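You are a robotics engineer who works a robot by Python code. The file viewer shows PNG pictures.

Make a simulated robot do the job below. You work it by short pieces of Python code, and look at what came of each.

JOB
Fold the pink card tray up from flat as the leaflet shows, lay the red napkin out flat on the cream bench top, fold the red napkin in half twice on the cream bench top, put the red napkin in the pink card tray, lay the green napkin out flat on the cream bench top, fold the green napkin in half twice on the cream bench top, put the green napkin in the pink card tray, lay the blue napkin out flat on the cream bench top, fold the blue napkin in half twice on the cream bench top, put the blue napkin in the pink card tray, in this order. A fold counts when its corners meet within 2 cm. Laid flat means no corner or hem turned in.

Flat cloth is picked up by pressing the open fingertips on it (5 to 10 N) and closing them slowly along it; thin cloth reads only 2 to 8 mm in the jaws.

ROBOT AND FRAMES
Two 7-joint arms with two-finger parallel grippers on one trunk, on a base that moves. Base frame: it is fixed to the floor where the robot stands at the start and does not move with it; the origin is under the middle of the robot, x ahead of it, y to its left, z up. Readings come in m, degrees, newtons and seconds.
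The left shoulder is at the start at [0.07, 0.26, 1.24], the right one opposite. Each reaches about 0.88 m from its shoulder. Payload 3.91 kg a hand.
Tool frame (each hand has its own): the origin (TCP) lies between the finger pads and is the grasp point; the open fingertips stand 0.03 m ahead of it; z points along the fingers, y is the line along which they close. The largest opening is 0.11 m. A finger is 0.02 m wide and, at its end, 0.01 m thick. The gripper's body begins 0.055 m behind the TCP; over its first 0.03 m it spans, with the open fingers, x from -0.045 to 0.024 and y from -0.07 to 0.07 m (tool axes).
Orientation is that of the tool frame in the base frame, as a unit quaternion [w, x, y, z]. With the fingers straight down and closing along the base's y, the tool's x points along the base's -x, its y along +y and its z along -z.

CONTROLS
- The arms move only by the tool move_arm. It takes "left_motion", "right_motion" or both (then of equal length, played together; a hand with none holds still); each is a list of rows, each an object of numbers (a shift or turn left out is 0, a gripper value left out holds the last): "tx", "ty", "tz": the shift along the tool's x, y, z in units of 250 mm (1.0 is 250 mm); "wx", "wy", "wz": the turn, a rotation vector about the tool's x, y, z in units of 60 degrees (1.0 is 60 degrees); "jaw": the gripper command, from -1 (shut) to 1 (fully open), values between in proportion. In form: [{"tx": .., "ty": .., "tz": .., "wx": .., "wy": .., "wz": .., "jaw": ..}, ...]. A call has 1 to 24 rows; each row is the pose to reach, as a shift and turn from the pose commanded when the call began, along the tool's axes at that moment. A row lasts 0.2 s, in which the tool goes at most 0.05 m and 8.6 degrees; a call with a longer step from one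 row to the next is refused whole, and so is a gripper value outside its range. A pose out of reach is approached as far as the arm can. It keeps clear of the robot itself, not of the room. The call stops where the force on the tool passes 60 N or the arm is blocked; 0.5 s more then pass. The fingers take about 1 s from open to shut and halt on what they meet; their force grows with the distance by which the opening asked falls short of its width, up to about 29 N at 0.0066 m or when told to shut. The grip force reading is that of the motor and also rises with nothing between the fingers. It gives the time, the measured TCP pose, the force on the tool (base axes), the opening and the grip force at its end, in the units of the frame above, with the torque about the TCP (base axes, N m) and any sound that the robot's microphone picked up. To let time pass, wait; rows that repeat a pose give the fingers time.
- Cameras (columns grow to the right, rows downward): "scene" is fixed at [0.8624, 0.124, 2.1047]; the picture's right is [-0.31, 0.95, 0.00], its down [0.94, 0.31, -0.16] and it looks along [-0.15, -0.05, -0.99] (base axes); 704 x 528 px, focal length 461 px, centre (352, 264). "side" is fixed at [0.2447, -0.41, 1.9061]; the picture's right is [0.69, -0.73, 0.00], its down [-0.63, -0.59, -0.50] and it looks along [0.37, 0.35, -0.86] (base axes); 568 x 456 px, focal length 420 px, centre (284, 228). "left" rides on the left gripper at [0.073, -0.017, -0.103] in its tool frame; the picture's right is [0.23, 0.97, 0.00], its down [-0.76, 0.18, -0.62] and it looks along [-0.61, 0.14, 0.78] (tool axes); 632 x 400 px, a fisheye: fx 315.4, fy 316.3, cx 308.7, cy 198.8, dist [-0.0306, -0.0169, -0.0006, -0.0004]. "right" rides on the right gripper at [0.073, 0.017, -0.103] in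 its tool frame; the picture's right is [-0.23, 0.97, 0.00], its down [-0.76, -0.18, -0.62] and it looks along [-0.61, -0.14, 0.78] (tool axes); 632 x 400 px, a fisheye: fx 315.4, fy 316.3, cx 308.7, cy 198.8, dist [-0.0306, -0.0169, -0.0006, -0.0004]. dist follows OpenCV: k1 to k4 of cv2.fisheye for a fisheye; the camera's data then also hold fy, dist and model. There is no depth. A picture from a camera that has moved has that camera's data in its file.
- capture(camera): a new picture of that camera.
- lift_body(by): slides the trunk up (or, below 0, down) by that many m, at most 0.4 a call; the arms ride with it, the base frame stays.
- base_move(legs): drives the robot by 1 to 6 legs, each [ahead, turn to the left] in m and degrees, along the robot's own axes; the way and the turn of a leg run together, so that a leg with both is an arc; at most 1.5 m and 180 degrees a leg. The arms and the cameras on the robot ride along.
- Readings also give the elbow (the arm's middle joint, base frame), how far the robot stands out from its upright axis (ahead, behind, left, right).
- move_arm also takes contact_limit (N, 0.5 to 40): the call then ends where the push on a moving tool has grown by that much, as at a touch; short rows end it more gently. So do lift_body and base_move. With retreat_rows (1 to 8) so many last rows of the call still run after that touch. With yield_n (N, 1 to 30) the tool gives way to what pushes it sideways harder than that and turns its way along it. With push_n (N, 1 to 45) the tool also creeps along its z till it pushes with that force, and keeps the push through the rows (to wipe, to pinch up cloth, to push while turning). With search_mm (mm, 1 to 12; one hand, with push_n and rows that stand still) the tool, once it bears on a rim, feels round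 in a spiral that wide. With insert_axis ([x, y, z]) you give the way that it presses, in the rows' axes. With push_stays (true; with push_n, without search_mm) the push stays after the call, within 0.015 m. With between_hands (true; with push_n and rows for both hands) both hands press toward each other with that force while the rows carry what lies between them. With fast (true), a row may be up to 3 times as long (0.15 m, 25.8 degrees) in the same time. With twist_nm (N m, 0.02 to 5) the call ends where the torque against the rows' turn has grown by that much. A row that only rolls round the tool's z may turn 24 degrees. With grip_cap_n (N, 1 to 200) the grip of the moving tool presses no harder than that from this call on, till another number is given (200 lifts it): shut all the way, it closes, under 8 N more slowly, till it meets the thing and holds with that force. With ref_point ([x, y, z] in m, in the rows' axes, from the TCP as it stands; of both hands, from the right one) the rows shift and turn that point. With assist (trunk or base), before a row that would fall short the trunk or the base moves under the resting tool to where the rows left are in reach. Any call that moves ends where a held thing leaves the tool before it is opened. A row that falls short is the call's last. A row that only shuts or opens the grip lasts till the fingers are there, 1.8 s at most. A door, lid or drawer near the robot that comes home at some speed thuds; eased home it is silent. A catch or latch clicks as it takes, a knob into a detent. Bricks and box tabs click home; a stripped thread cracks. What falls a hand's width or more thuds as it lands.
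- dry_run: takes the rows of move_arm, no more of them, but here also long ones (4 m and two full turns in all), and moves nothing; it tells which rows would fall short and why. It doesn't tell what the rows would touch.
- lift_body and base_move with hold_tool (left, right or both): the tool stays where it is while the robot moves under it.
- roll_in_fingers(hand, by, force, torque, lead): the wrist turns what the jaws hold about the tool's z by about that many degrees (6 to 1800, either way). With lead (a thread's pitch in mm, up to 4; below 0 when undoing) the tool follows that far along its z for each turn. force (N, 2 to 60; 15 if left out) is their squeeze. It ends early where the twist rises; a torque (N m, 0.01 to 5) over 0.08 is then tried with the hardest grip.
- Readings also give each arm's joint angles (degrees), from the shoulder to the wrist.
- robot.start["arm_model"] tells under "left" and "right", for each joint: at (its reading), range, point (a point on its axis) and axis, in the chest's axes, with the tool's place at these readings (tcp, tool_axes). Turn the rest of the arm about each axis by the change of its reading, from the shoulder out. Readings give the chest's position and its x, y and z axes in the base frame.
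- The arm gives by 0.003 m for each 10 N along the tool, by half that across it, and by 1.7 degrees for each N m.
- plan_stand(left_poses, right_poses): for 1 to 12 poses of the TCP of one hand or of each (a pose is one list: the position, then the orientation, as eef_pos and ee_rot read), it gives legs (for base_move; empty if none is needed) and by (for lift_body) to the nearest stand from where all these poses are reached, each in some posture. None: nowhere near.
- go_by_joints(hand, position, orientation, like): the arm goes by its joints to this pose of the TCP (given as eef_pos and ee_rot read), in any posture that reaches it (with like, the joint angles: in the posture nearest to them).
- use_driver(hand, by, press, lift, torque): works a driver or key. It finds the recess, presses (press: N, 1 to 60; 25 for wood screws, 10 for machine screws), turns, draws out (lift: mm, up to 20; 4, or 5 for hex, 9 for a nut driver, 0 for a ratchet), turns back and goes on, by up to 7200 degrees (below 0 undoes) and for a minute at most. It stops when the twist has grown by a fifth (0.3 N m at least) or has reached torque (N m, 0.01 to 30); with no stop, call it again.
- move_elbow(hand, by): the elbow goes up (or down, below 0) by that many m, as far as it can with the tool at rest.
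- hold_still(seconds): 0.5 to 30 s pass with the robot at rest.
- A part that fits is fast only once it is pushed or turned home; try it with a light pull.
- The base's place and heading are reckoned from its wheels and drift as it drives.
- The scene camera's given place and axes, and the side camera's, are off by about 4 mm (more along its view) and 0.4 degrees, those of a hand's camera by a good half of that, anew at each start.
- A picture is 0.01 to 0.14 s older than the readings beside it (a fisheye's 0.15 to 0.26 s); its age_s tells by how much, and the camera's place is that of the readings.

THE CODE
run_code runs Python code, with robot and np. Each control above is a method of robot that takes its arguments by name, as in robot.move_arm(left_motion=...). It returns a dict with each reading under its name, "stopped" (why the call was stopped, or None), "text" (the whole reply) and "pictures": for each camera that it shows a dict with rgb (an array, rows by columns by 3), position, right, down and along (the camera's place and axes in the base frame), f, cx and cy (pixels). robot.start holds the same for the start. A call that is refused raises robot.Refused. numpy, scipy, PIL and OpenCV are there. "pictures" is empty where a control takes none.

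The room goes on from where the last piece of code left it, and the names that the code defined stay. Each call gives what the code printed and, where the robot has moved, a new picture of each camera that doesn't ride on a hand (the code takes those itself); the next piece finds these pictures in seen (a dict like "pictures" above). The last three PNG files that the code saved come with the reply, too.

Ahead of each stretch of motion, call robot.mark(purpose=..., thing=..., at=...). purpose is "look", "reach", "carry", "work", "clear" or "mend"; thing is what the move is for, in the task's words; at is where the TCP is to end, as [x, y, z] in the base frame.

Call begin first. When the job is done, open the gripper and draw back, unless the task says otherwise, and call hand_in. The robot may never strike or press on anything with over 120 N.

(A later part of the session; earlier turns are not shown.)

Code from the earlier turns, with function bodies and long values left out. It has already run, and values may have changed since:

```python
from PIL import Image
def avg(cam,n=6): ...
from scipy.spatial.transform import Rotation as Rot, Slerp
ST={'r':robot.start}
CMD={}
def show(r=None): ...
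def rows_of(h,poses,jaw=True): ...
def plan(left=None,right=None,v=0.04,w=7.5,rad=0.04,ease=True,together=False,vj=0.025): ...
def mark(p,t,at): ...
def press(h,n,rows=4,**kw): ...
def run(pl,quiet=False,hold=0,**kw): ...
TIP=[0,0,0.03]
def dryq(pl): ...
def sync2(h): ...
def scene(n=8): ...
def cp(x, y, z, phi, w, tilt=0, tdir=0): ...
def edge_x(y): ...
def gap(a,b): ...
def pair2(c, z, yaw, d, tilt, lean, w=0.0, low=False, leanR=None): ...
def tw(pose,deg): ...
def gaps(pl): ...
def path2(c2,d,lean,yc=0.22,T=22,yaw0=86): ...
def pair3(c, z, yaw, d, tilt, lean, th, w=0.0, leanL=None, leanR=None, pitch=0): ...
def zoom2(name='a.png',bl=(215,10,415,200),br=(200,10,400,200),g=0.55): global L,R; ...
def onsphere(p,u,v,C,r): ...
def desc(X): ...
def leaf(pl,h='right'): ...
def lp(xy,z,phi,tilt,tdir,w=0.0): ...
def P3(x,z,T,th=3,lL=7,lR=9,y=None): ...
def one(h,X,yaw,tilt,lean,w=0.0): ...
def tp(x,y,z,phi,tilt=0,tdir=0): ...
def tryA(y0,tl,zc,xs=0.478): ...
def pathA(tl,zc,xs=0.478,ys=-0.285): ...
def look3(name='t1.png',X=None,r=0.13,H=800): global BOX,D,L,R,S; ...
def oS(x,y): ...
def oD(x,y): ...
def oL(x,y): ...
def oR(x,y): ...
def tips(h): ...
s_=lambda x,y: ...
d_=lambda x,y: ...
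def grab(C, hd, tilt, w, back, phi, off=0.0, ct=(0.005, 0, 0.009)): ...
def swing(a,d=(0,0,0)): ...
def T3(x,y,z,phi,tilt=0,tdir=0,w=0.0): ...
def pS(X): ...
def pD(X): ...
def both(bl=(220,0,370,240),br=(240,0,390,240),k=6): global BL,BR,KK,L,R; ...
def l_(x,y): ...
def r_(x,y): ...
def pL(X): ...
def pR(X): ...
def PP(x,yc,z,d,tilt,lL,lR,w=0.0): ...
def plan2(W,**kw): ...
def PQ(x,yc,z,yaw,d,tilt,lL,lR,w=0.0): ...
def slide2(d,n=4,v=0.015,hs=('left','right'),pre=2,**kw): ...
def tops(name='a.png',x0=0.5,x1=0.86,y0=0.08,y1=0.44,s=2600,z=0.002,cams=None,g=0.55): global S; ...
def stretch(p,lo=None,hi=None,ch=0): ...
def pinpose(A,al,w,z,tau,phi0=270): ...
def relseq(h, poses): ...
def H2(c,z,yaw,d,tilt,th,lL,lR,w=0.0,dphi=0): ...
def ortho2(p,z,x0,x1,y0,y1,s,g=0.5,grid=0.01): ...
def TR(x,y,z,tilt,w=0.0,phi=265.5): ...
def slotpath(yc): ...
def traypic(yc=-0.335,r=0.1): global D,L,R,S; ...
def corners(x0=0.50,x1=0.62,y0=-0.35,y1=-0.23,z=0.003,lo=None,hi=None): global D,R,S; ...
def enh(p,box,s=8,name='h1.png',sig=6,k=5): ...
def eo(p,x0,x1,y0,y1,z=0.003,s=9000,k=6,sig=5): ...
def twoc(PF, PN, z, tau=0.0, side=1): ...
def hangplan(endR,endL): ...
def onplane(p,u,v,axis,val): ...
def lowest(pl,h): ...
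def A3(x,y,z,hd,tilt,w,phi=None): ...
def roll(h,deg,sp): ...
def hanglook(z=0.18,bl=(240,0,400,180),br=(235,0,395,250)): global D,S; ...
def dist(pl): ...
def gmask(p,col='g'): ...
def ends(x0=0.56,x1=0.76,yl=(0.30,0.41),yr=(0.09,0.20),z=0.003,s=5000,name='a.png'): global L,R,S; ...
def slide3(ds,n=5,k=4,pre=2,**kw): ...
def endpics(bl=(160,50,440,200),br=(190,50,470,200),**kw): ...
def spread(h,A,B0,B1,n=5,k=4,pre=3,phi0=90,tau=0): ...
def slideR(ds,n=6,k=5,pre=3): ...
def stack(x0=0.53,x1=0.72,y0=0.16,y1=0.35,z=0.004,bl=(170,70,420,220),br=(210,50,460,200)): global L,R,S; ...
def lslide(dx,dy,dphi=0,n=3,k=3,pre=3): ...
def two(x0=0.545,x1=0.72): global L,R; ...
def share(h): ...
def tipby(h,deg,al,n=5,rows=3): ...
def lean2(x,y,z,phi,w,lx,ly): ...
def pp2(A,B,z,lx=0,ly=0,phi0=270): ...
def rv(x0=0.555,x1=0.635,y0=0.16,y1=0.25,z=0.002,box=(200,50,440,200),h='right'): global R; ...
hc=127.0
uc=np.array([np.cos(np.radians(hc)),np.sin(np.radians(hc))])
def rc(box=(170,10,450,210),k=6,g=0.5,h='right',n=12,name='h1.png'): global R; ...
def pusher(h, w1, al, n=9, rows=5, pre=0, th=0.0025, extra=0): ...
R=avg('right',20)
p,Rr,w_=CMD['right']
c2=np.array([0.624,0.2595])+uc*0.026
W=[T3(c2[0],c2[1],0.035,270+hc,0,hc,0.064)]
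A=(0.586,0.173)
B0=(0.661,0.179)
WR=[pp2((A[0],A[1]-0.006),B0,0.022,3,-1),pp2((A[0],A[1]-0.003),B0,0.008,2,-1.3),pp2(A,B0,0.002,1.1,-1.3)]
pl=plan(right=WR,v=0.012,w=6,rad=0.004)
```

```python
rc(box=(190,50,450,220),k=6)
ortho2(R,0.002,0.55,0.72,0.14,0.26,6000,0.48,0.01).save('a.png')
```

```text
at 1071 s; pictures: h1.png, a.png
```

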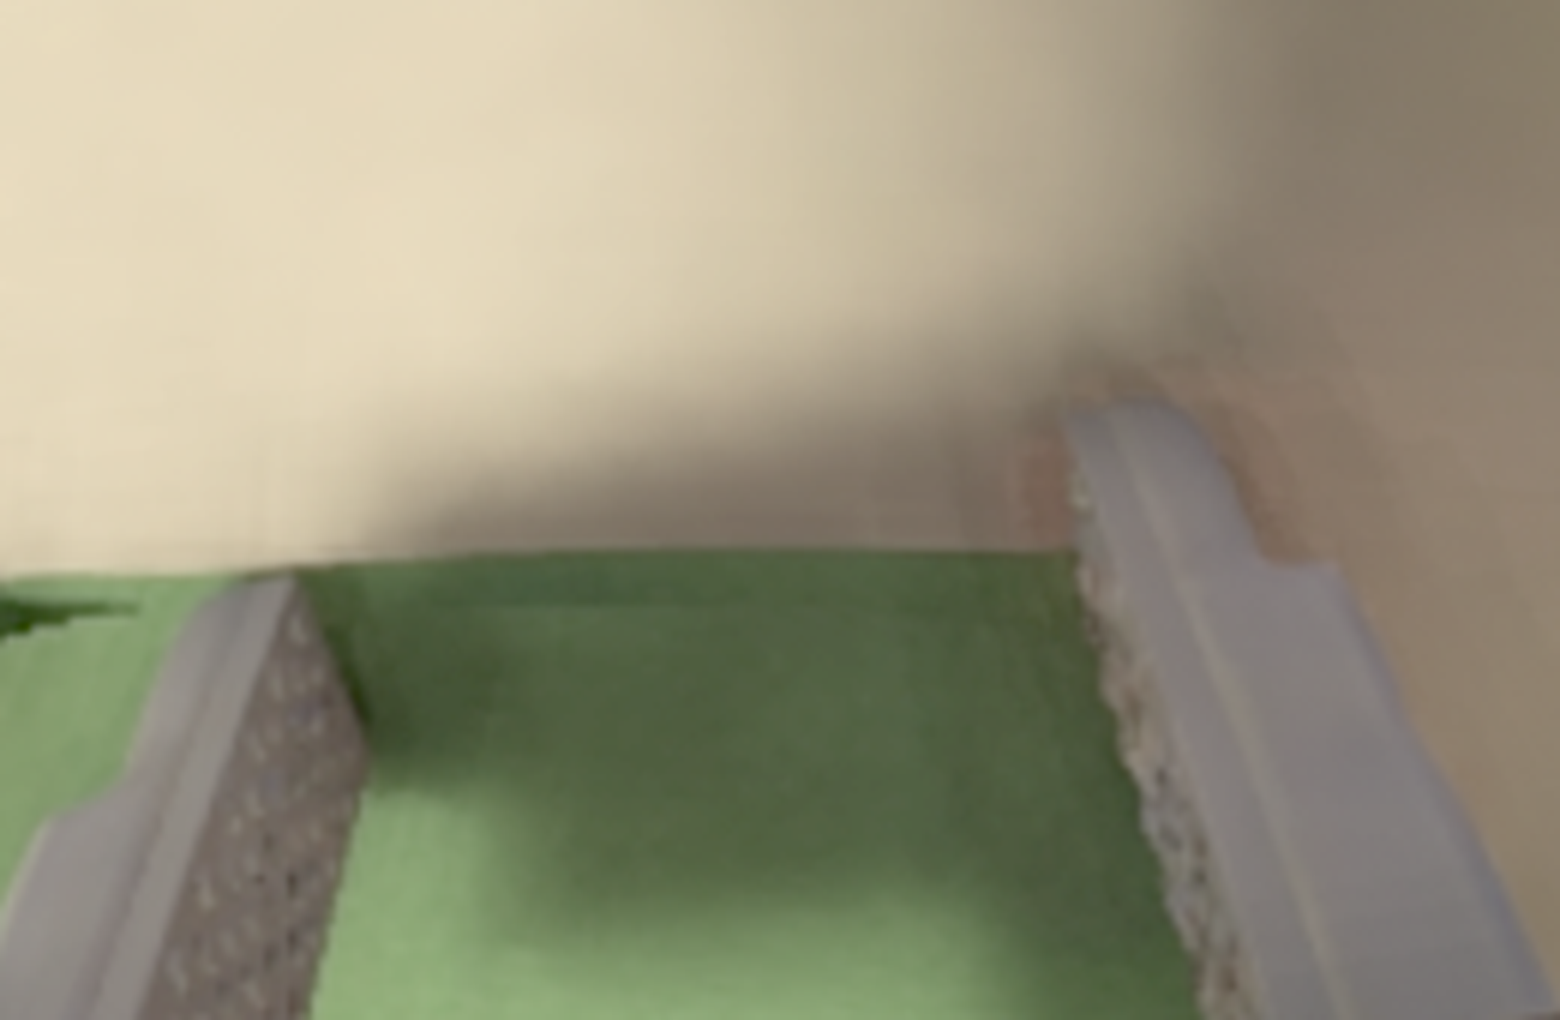

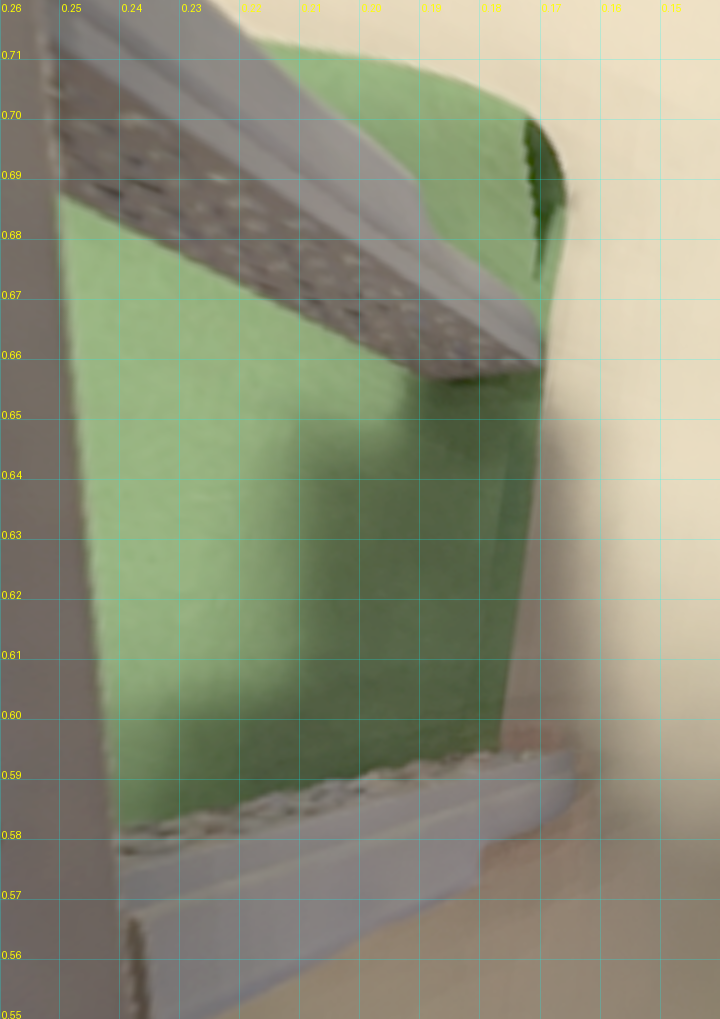

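```python
S0=scene(8)
p,Rr,w=CMD['right'];d=np.array([np.cos(np.radians(4)),np.sin(np.radians(4)),0])
dR=Rot.from_rotvec(np.cross([0,0,1],d)*np.radians(0.3));t=p+Rr.apply(TIP);R2=dR*Rr
C0=list(CMD['right']);P=[pp2(A,np.array(B0)+np.array([0.015,-0.0005])*i/4,0.001) for i in range(5)]
CMD['right']=[t-R2.apply(TIP),R2,w];seq=[tuple(CMD['right'])]+relseq('right',P);CMD['right']=C0
r=robot.move_arm(right_motion=rows_of('right',seq),push_n=6);ST['r']=r;CMD['right'][2]=seq[-1][2];sync2('right')
show();share('right');rc(box=(170,50,450,220),k=6)
S=scene(8);a=ortho2(S0,0.003,0.55,0.74,0.15,0.33,4500,0.55,0.01);b=ortho2(S,0.003,0.55,0.74,0.15,0.33,4500,0.55,0.01)
im=Image.new('RGB',(a.width*2,a.height));im.paste(a,(0,0));im.paste(b,(a.width,0));im.save('a.png')
```

```text
t 1072.7 stopped None {}
left [0.7486 0.3813 0.9506] z [-0.003 -0.003 -1.   ] phi 30.1 F [0.1, -0.6, -0.9] w 0.0501 g 0.1 
    q [86.9, 17.0, -119.6, 90.0, -59.4, -2.8, -0.4] el [0.6319, 0.5441, 1.3359]
right [0.6293 0.1769 0.8531] z [ 0.01  -0.018 -1.   ] phi -86.5 F [-1.2, -0.9, 4.9] w 0.0752 g 0.1 
    q [66.7, -2.5, -115.4, 92.0, -67.8, -24.3, 105.3] el [0.7342, -0.0104, 1.21]
right F [-1.2 -0.9  4.9] T [0.04 0.12 0.05] centre of push (tool x,y) -0.0154 0.0164 base [0.6123 0.1907 0.8227]
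at 1073 s; pictures: scene, side, h1.png, a.png
```

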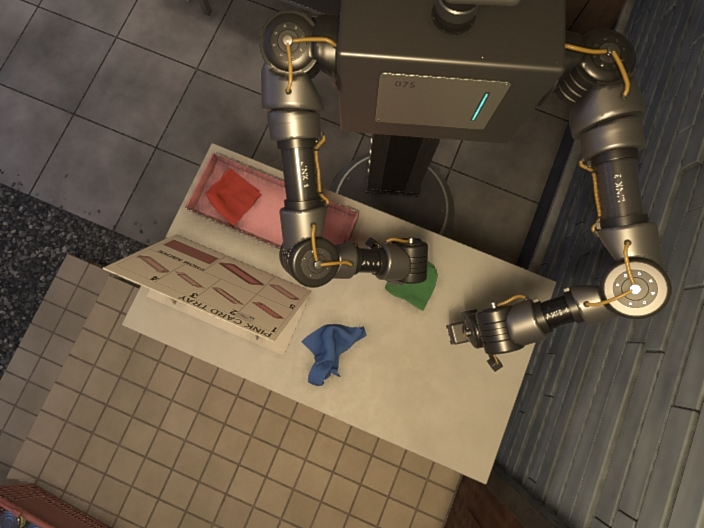

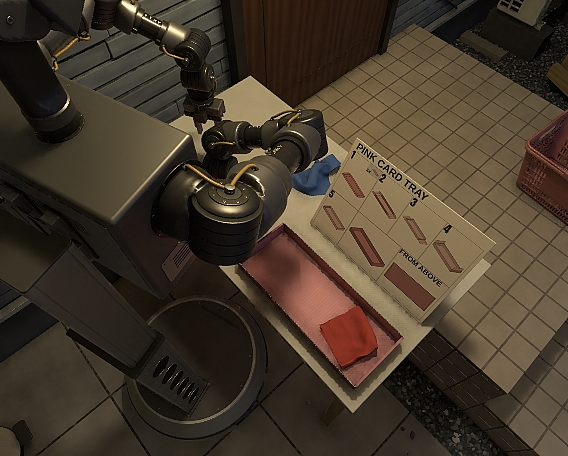

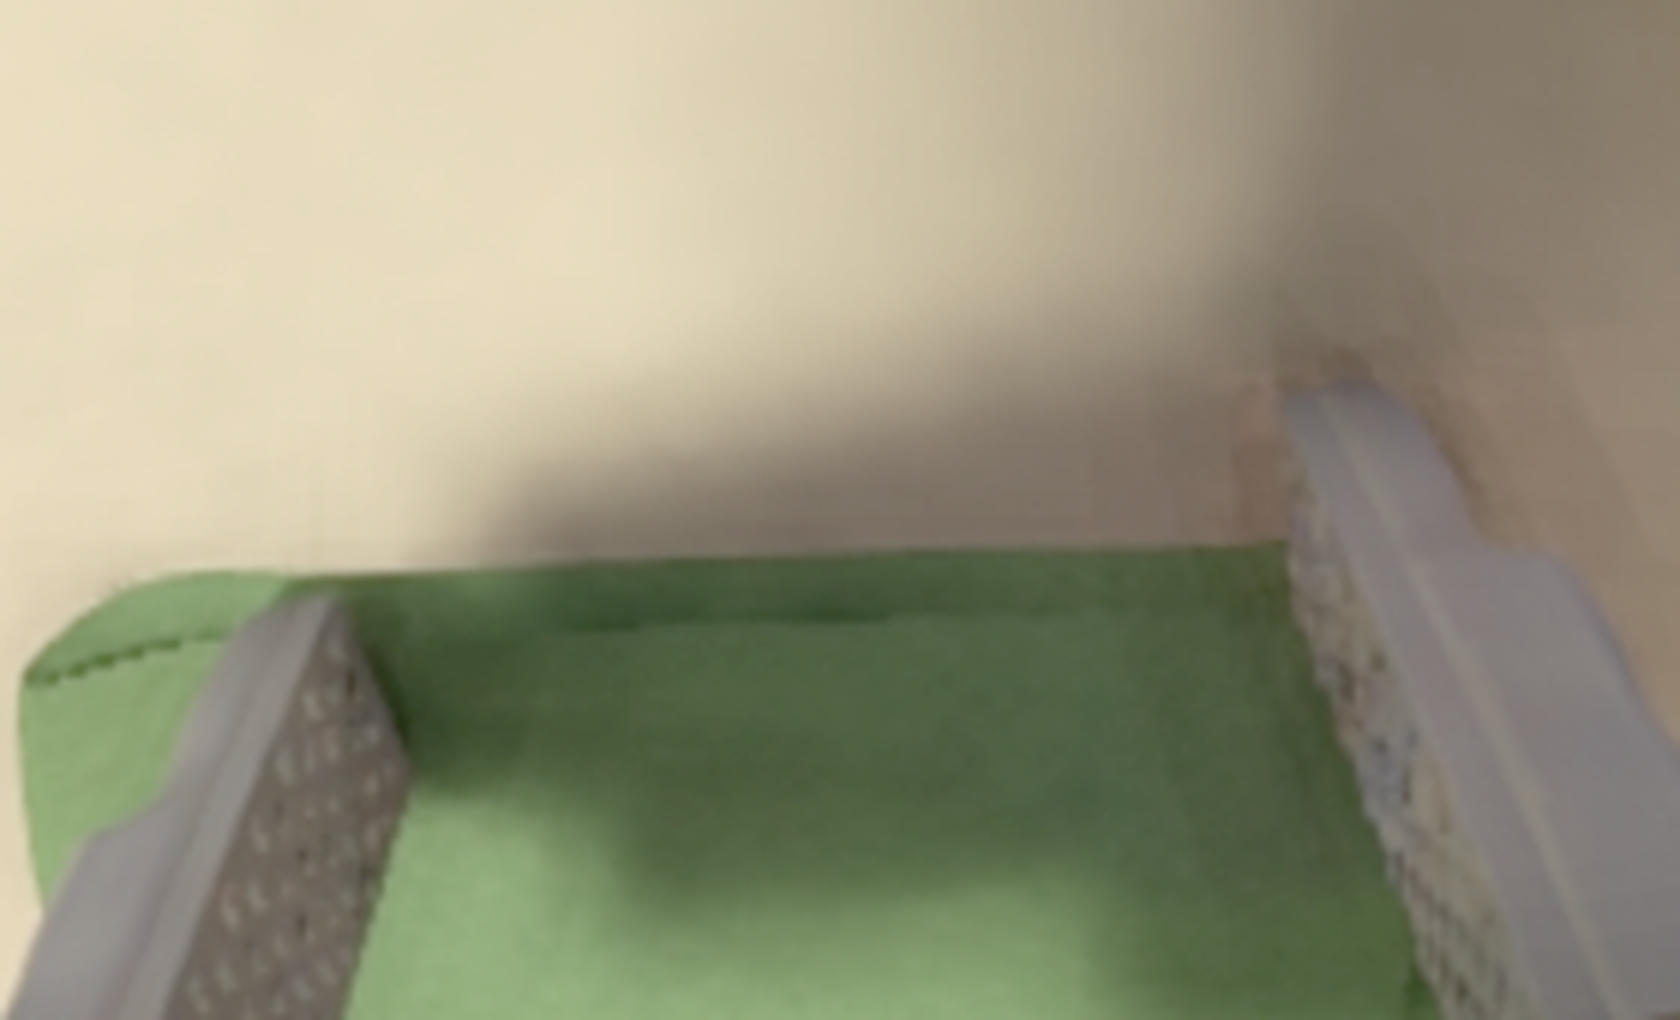

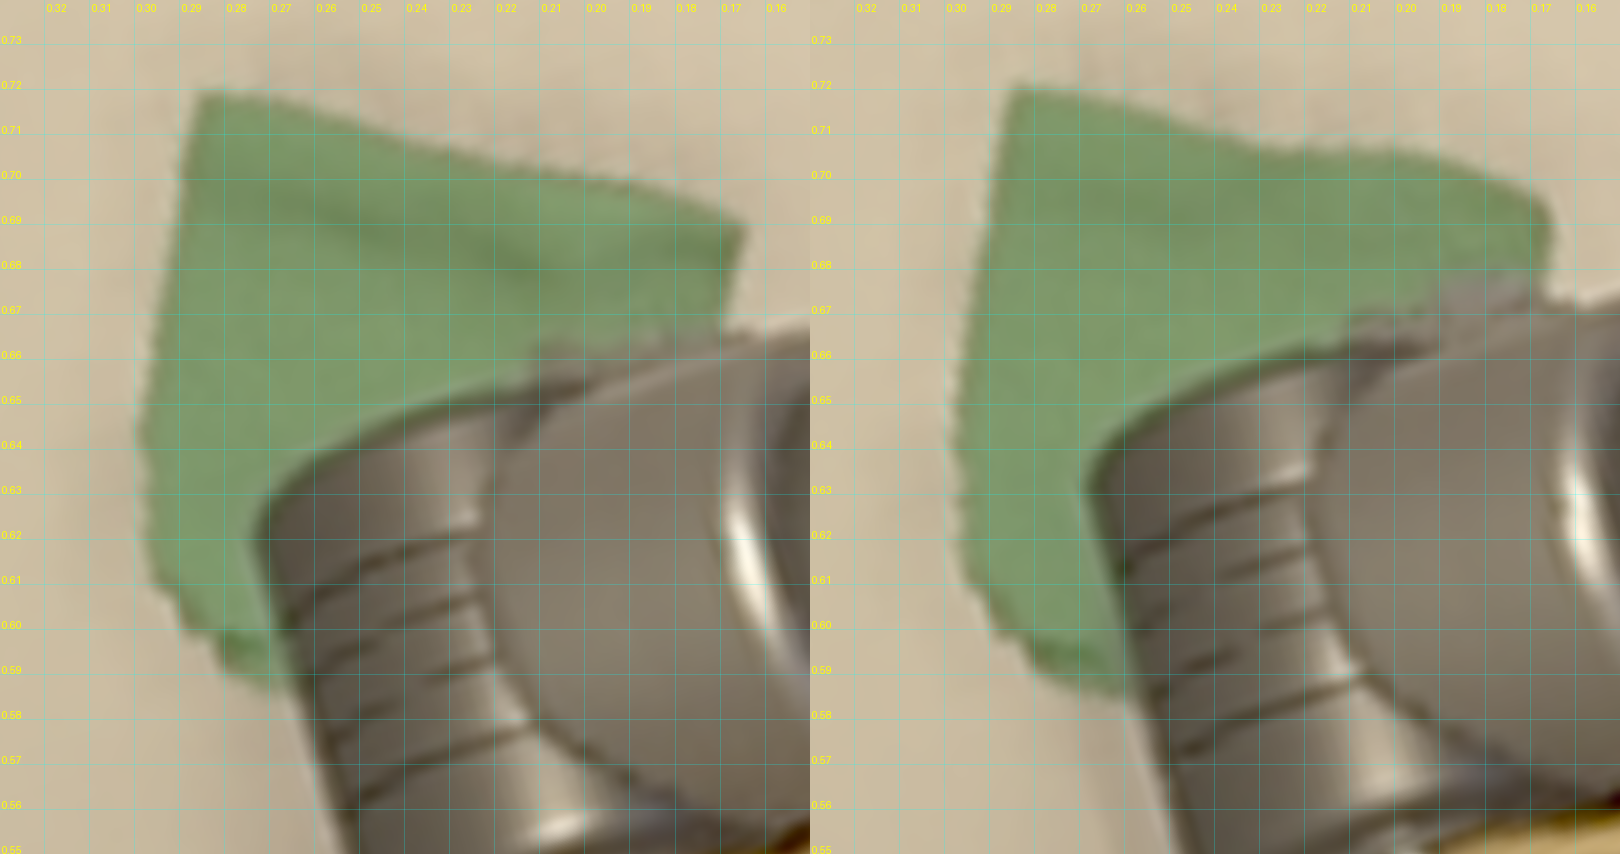

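```python
p,Rr,w=CMD['right'];A=(0.5845,0.1735)
WR=[(p+[0,-0.001,0.008],Rr,w),lean2(0.621,0.172,0.014,274.5,0.06,16,0),lean2(0.621,0.1755,0.001,274.5,0.06,16,-0.3)]
pl=plan(right=WR,v=0.012,w=6,rad=0.004);print(dryq(pl))
mark('mend','green napkin',WR[-1][0]);run(pl)
rc(box=(200,50,480,220),k=6)
ortho2(R,0.002,0.55,0.72,0.14,0.26,6000,0.48,0.01).save('a.png')
```

```text
every row is in reach
t 1074.3 stopped None {}
left [0.7486 0.3815 0.9505] z [-0.003 -0.003 -1.   ] phi 30.1 F [-0.1, 0.7, 0.3] w 0.0501 g 0.1 
    q [87.1, 17.1, -119.5, 90.3, -59.6, -2.7, -0.3] el [0.6289, 0.5455, 1.3363]
right [0.6138 0.1743 0.8606] z [ 0.273 -0.012 -0.962] phi -85.8 F [0.0, -1.0, 7.0] w 0.0606 g 0.1 
    q [69.3, -12.4, -125.8, 99.3, -74.3, -36.7, 127.2] el [0.7115, 0.0512, 1.2247]
at 1074 s; pictures: scene, side, h1.png, a.png
```

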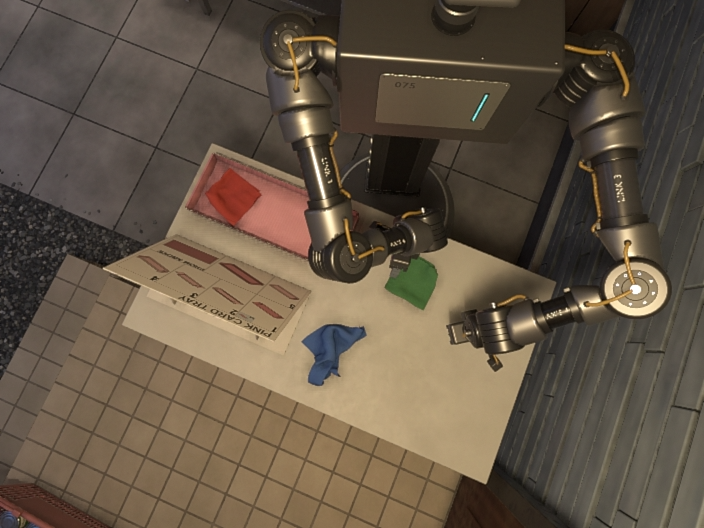

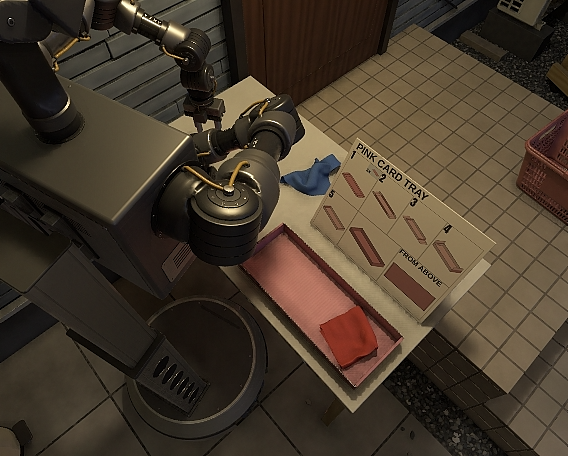

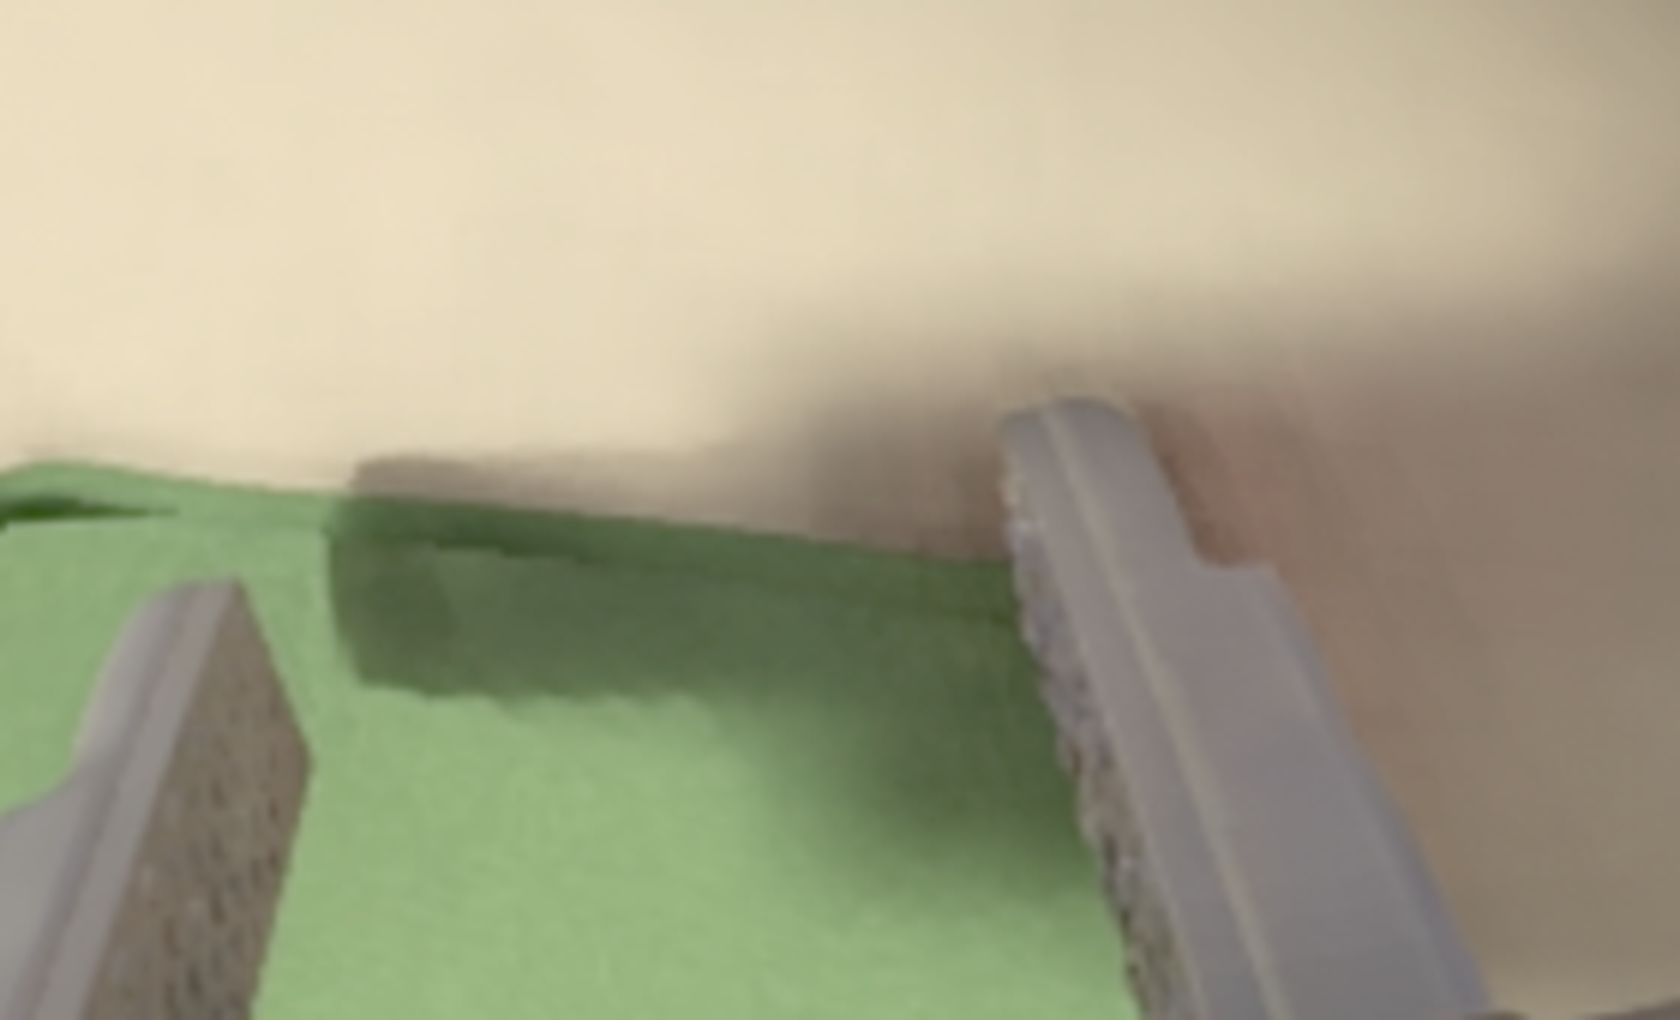

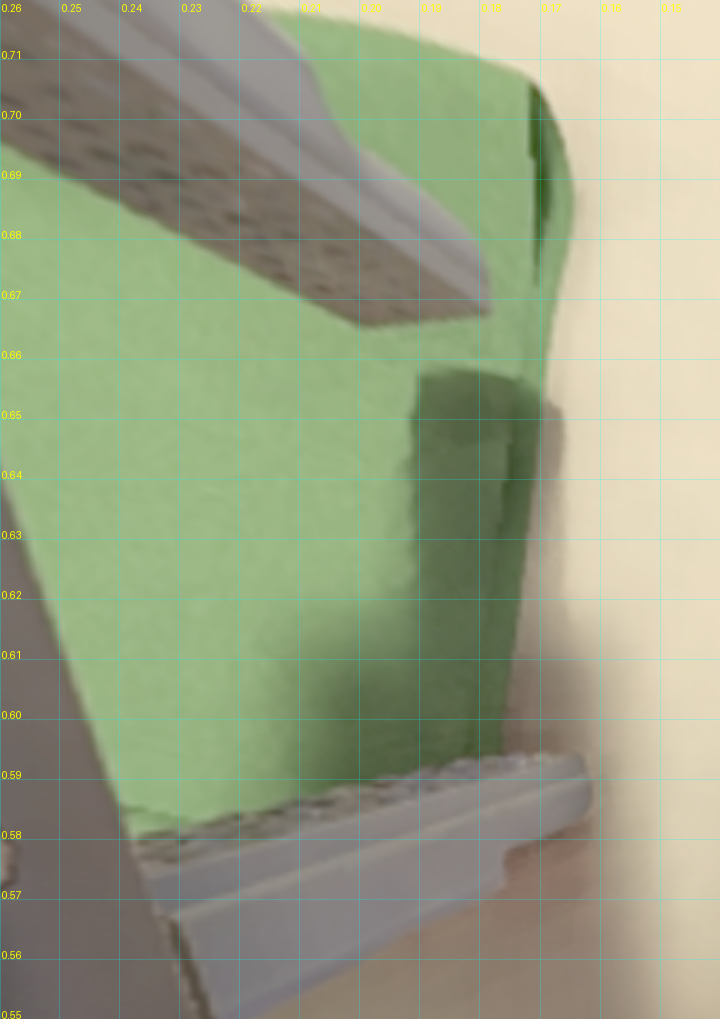

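```python
A=(0.5845,0.1715);B0=(0.660,0.1775)
WR=[lean2(0.6215,0.1748,0.0012,274.5,0.06,8,-0.8),pp2(A,B0,0.0012,1.0,-1.3)]
run(plan(right=WR,v=0.012,w=6,rad=0.002),quiet=True);press('right',6,rows=3);sync2('right');show();share('right')
S0=scene(8)
P=[pp2(A,np.array(B0)+np.array([0.016,-0.0005])*i/4,0.001) for i in range(5)]
seq=relseq('right',P)
r=robot.move_arm(right_motion=rows_of('right',seq),push_n=6);ST['r']=r;CMD['right'][2]=seq[-1][2];sync2('right')
show();share('right');rc(box=(170,50,450,220),k=6)
S=scene(8);a=ortho2(S0,0.003,0.55,0.74,0.15,0.33,4500,0.55,0.01);b=ortho2(S,0.003,0.55,0.74,0.15,0.33,4500,0.55,0.01)
im=Image.new('RGB',(a.width*2,a.height));im.paste(a,(0,0));im.paste(b,(a.width,0));im.save('a.png')
```

```text
>> stops so far: 2, the hardest at 84 N
t 1076.4 stopped None {}
left [0.7489 0.3814 0.9503] z [-0.003 -0.003 -1.   ] phi 30.1 F [0.3, 0.5, 0.0] w 0.0501 g 0.1 
    q [87.1, 17.1, -119.5, 90.3, -59.6, -2.7, -0.3] el [0.6289, 0.5455, 1.3363]
right [0.623  0.1751 0.8521] z [ 0.018 -0.022 -1.   ] phi -85.6 F [0.1, 0.7, 4.9] w 0.0607 g 0.1 
    q [69.6, -4.6, -120.4, 94.3, -64.5, -22.7, 108.6] el [0.7356, 0.0054, 1.2254]
right F [0.1 0.7 4.9] T [ 0.07  0.18 -0.03] centre of push (tool x,y) -0.0134 0.037 base [0.5856 0.185  0.8212]
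t 1077.7 stopped None {}
left [0.7486 0.3812 0.9505] z [-0.003 -0.003 -1.   ] phi 30.1 F [0.0, 0.4, 0.4] w 0.0501 g 0.0 
    q [87.1, 17.1, -119.5, 90.3, -59.6, -2.7, -0.3] el [0.6289, 0.5455, 1.3363]
right [0.6305 0.174  0.852 ] z [ 0.014 -0.026 -1.   ] phi -86.7 F [-1.7, 1.0, 5.7] w 0.0762 g 0.4 
    q [69.8, -4.1, -120.0, 93.2, -64.5, -21.8, 108.3] el [0.7384, 0.0018, 1.226]
right F [-1.7  1.   5.7] T [ 0.06  0.26 -0.01] centre of push (tool x,y) -0.0081 0.0364 base [0.5941 0.1792 0.8214]
at 1078 s; pictures: scene, side, h1.png, a.png
```

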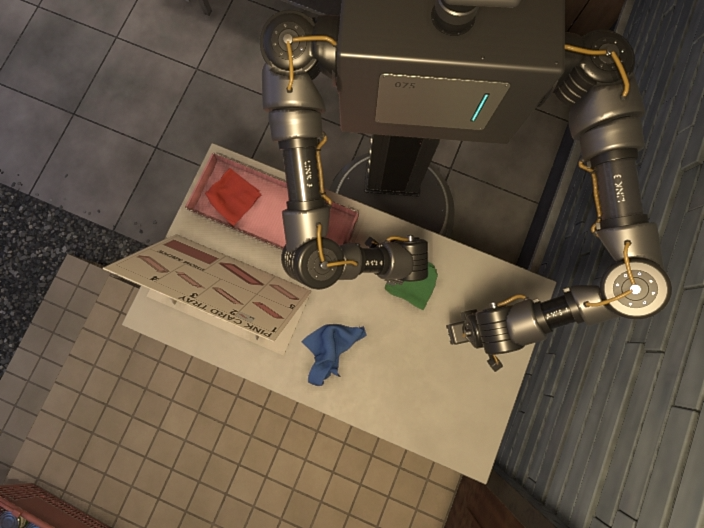

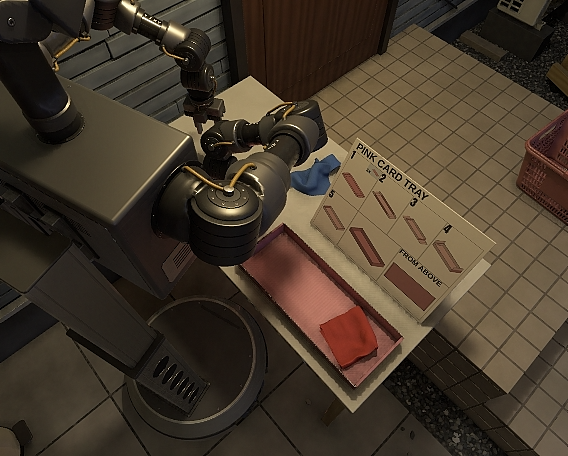

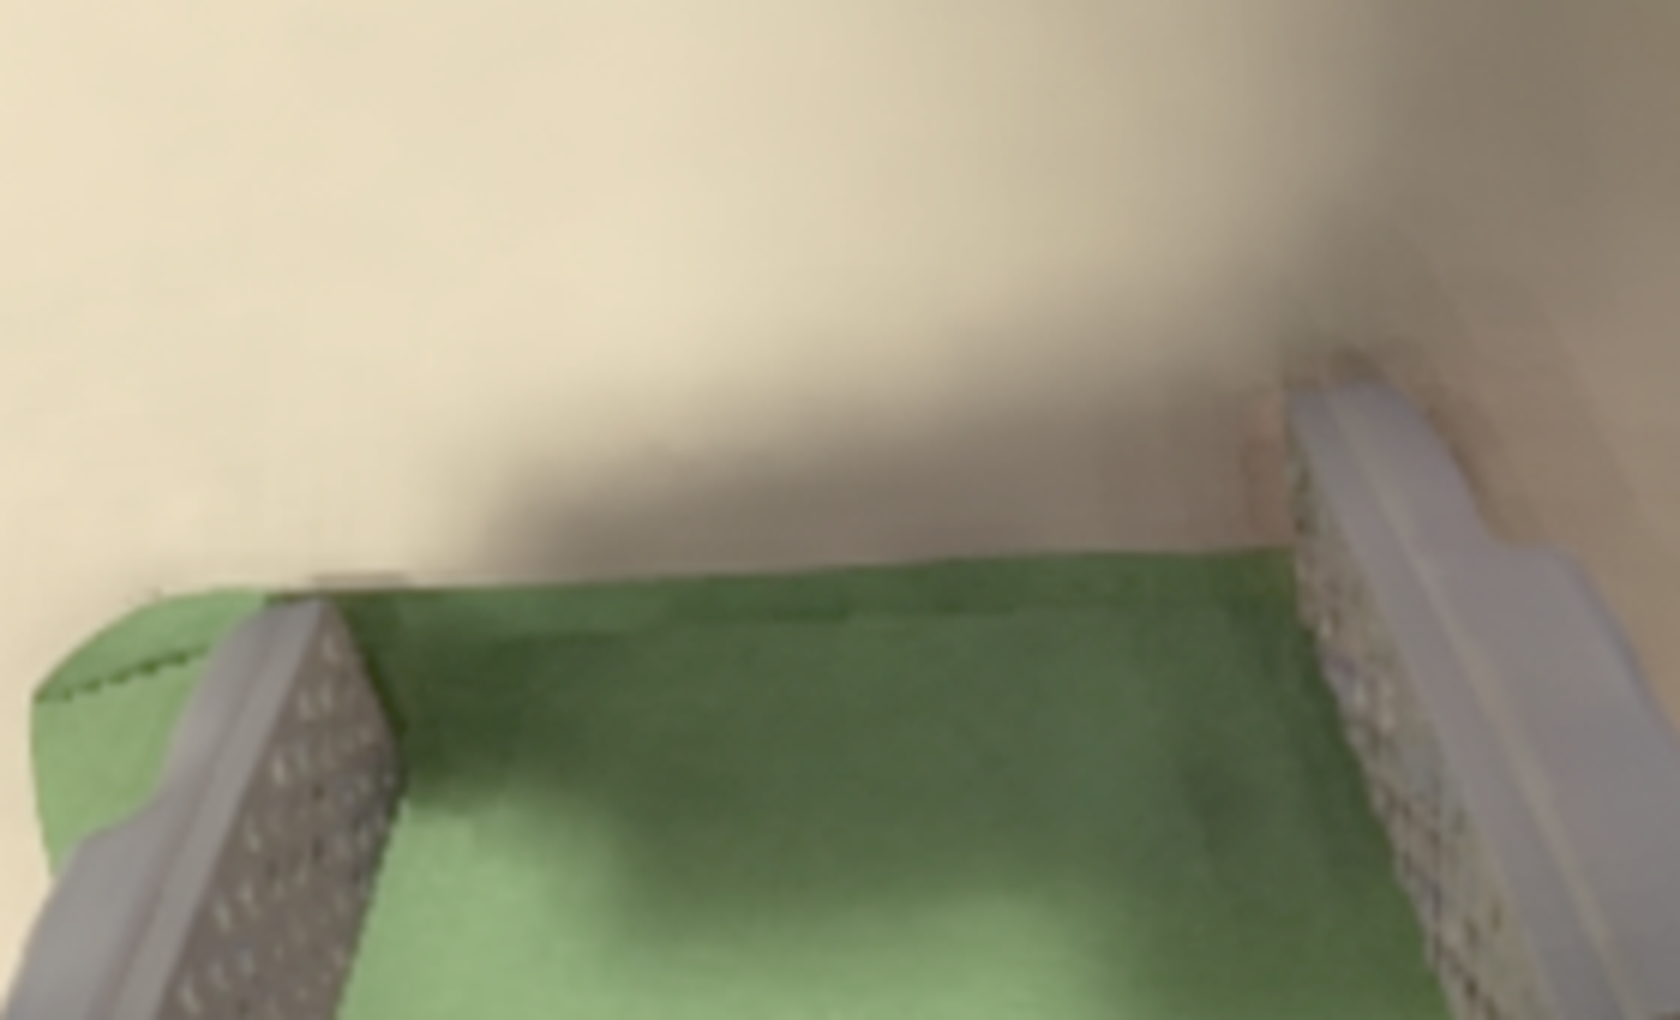

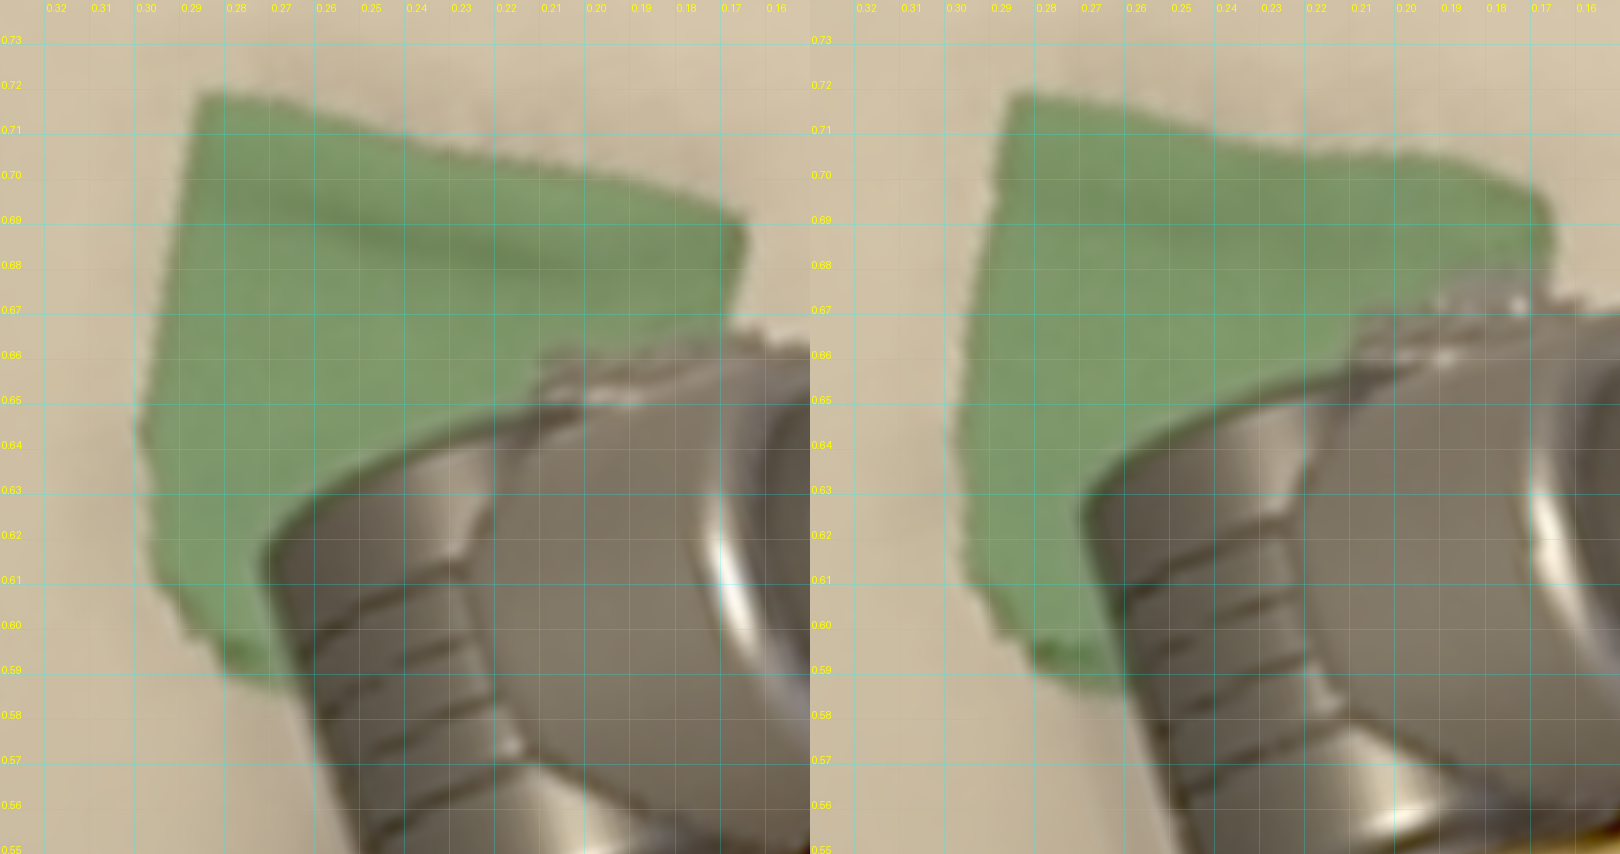

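```python
R=avg('right',20)
ortho2(R,0.002,0.55,0.72,0.14,0.27,7000,0.42,0.01).save('a.png')
q=stretch(R,50,150);Image.fromarray(q['rgb']).crop((300,100,460,230)).resize((1440,1170),Image.LANCZOS).save('h1.png')
```

```text
at 1078 s; pictures: a.png, h1.png
```

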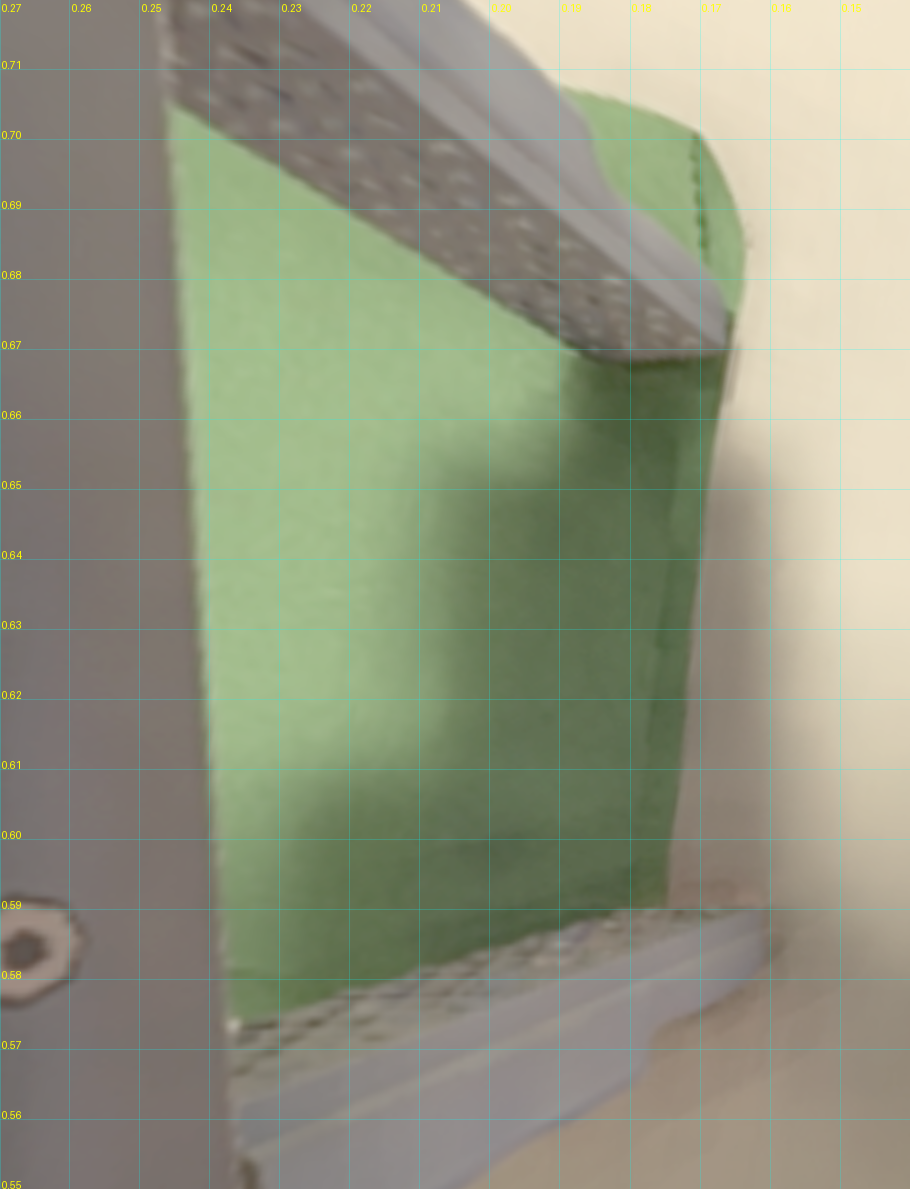

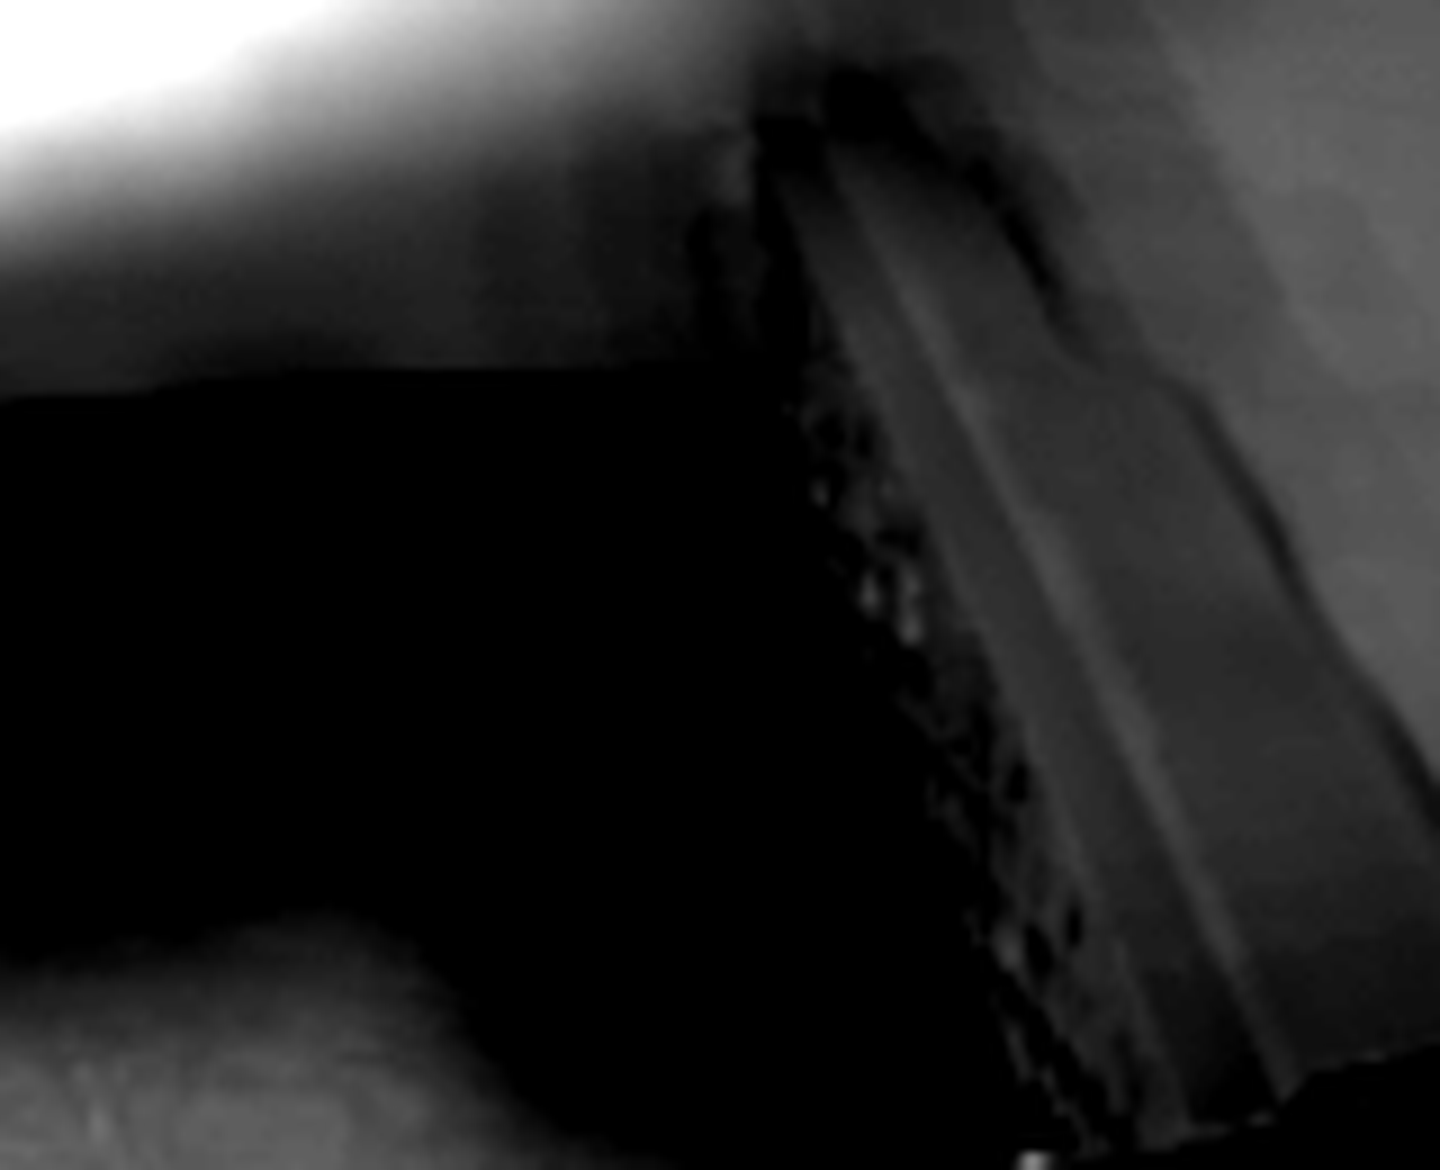

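```python
tipby('right',-0.75,3,n=7,rows=3);show();share('right')
B1=np.array(B0)+np.array([0.016,-0.0005])
P=[pp2(A,B1+np.array([0.013,-0.0005])*i/4,0.001) for i in range(5)]
seq=relseq('right',P)
r=robot.move_arm(right_motion=rows_of('right',seq),push_n=7);ST['r']=r;CMD['right'][2]=seq[-1][2];sync2('right')
show();share('right');rc(box=(170,50,450,220),k=6)
S=scene(8);a=ortho2(S0,0.003,0.55,0.74,0.15,0.33,4500,0.55,0.01);b=ortho2(S,0.003,0.55,0.74,0.15,0.33,4500,0.55,0.01)
im=Image.new('RGB',(a.width*2,a.height));im.paste(a,(0,0));im.paste(b,(a.width,0));im.save('a.png')
```

```text
t 1078.6 stopped None {}
left [0.7486 0.3814 0.9505] z [-0.003 -0.003 -1.   ] phi 30.1 F [-0.1, -0.6, -0.5] w 0.0501 g 0.1 
    q [87.1, 17.1, -119.5, 90.3, -59.6, -2.7, -0.2] el [0.6289, 0.5455, 1.3363]
right [0.6311 0.173  0.8536] z [ 0.005 -0.027 -1.   ] phi -86.7 F [-1.2, 0.4, 4.7] w 0.0761 g 0.1 
    q [69.8, -3.8, -119.9, 93.0, -64.2, -21.3, 107.7] el [0.7383, 0.0016, 1.2259]
right F [-1.2  0.4  4.7] T [ 0.06  0.07 -0.01] centre of push (tool x,y) -0.0114 0.0068 base [0.6238 0.1832 0.8233]
t 1079.8 stopped None {}
left [0.7483 0.3811 0.9507] z [-0.003 -0.003 -1.   ] phi 30.1 F [0.3, 0.7, -0.1] w 0.0501 g 0.0 
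    q [87.1, 17.1, -119.5, 90.3, -59.6, -2.7, -0.3] el [0.6289, 0.5455, 1.3363]
right [0.6373 0.1737 0.8515] z [ 0.003 -0.023 -1.   ] phi -87.3 F [-2.0, 0.5, 8.3] w 0.0888 g 0.0 
    q [69.9, -3.4, -119.6, 92.3, -63.9, -20.9, 107.1] el [0.7405, 0.0017, 1.2266]
right F [-2.   0.5  8.3] T [0.08 0.   0.03] centre of push (tool x,y) -0.0082 -0.0076 base [0.6446 0.1815 0.8213]
at 1080 s; pictures: scene, side, h1.png, a.png
```

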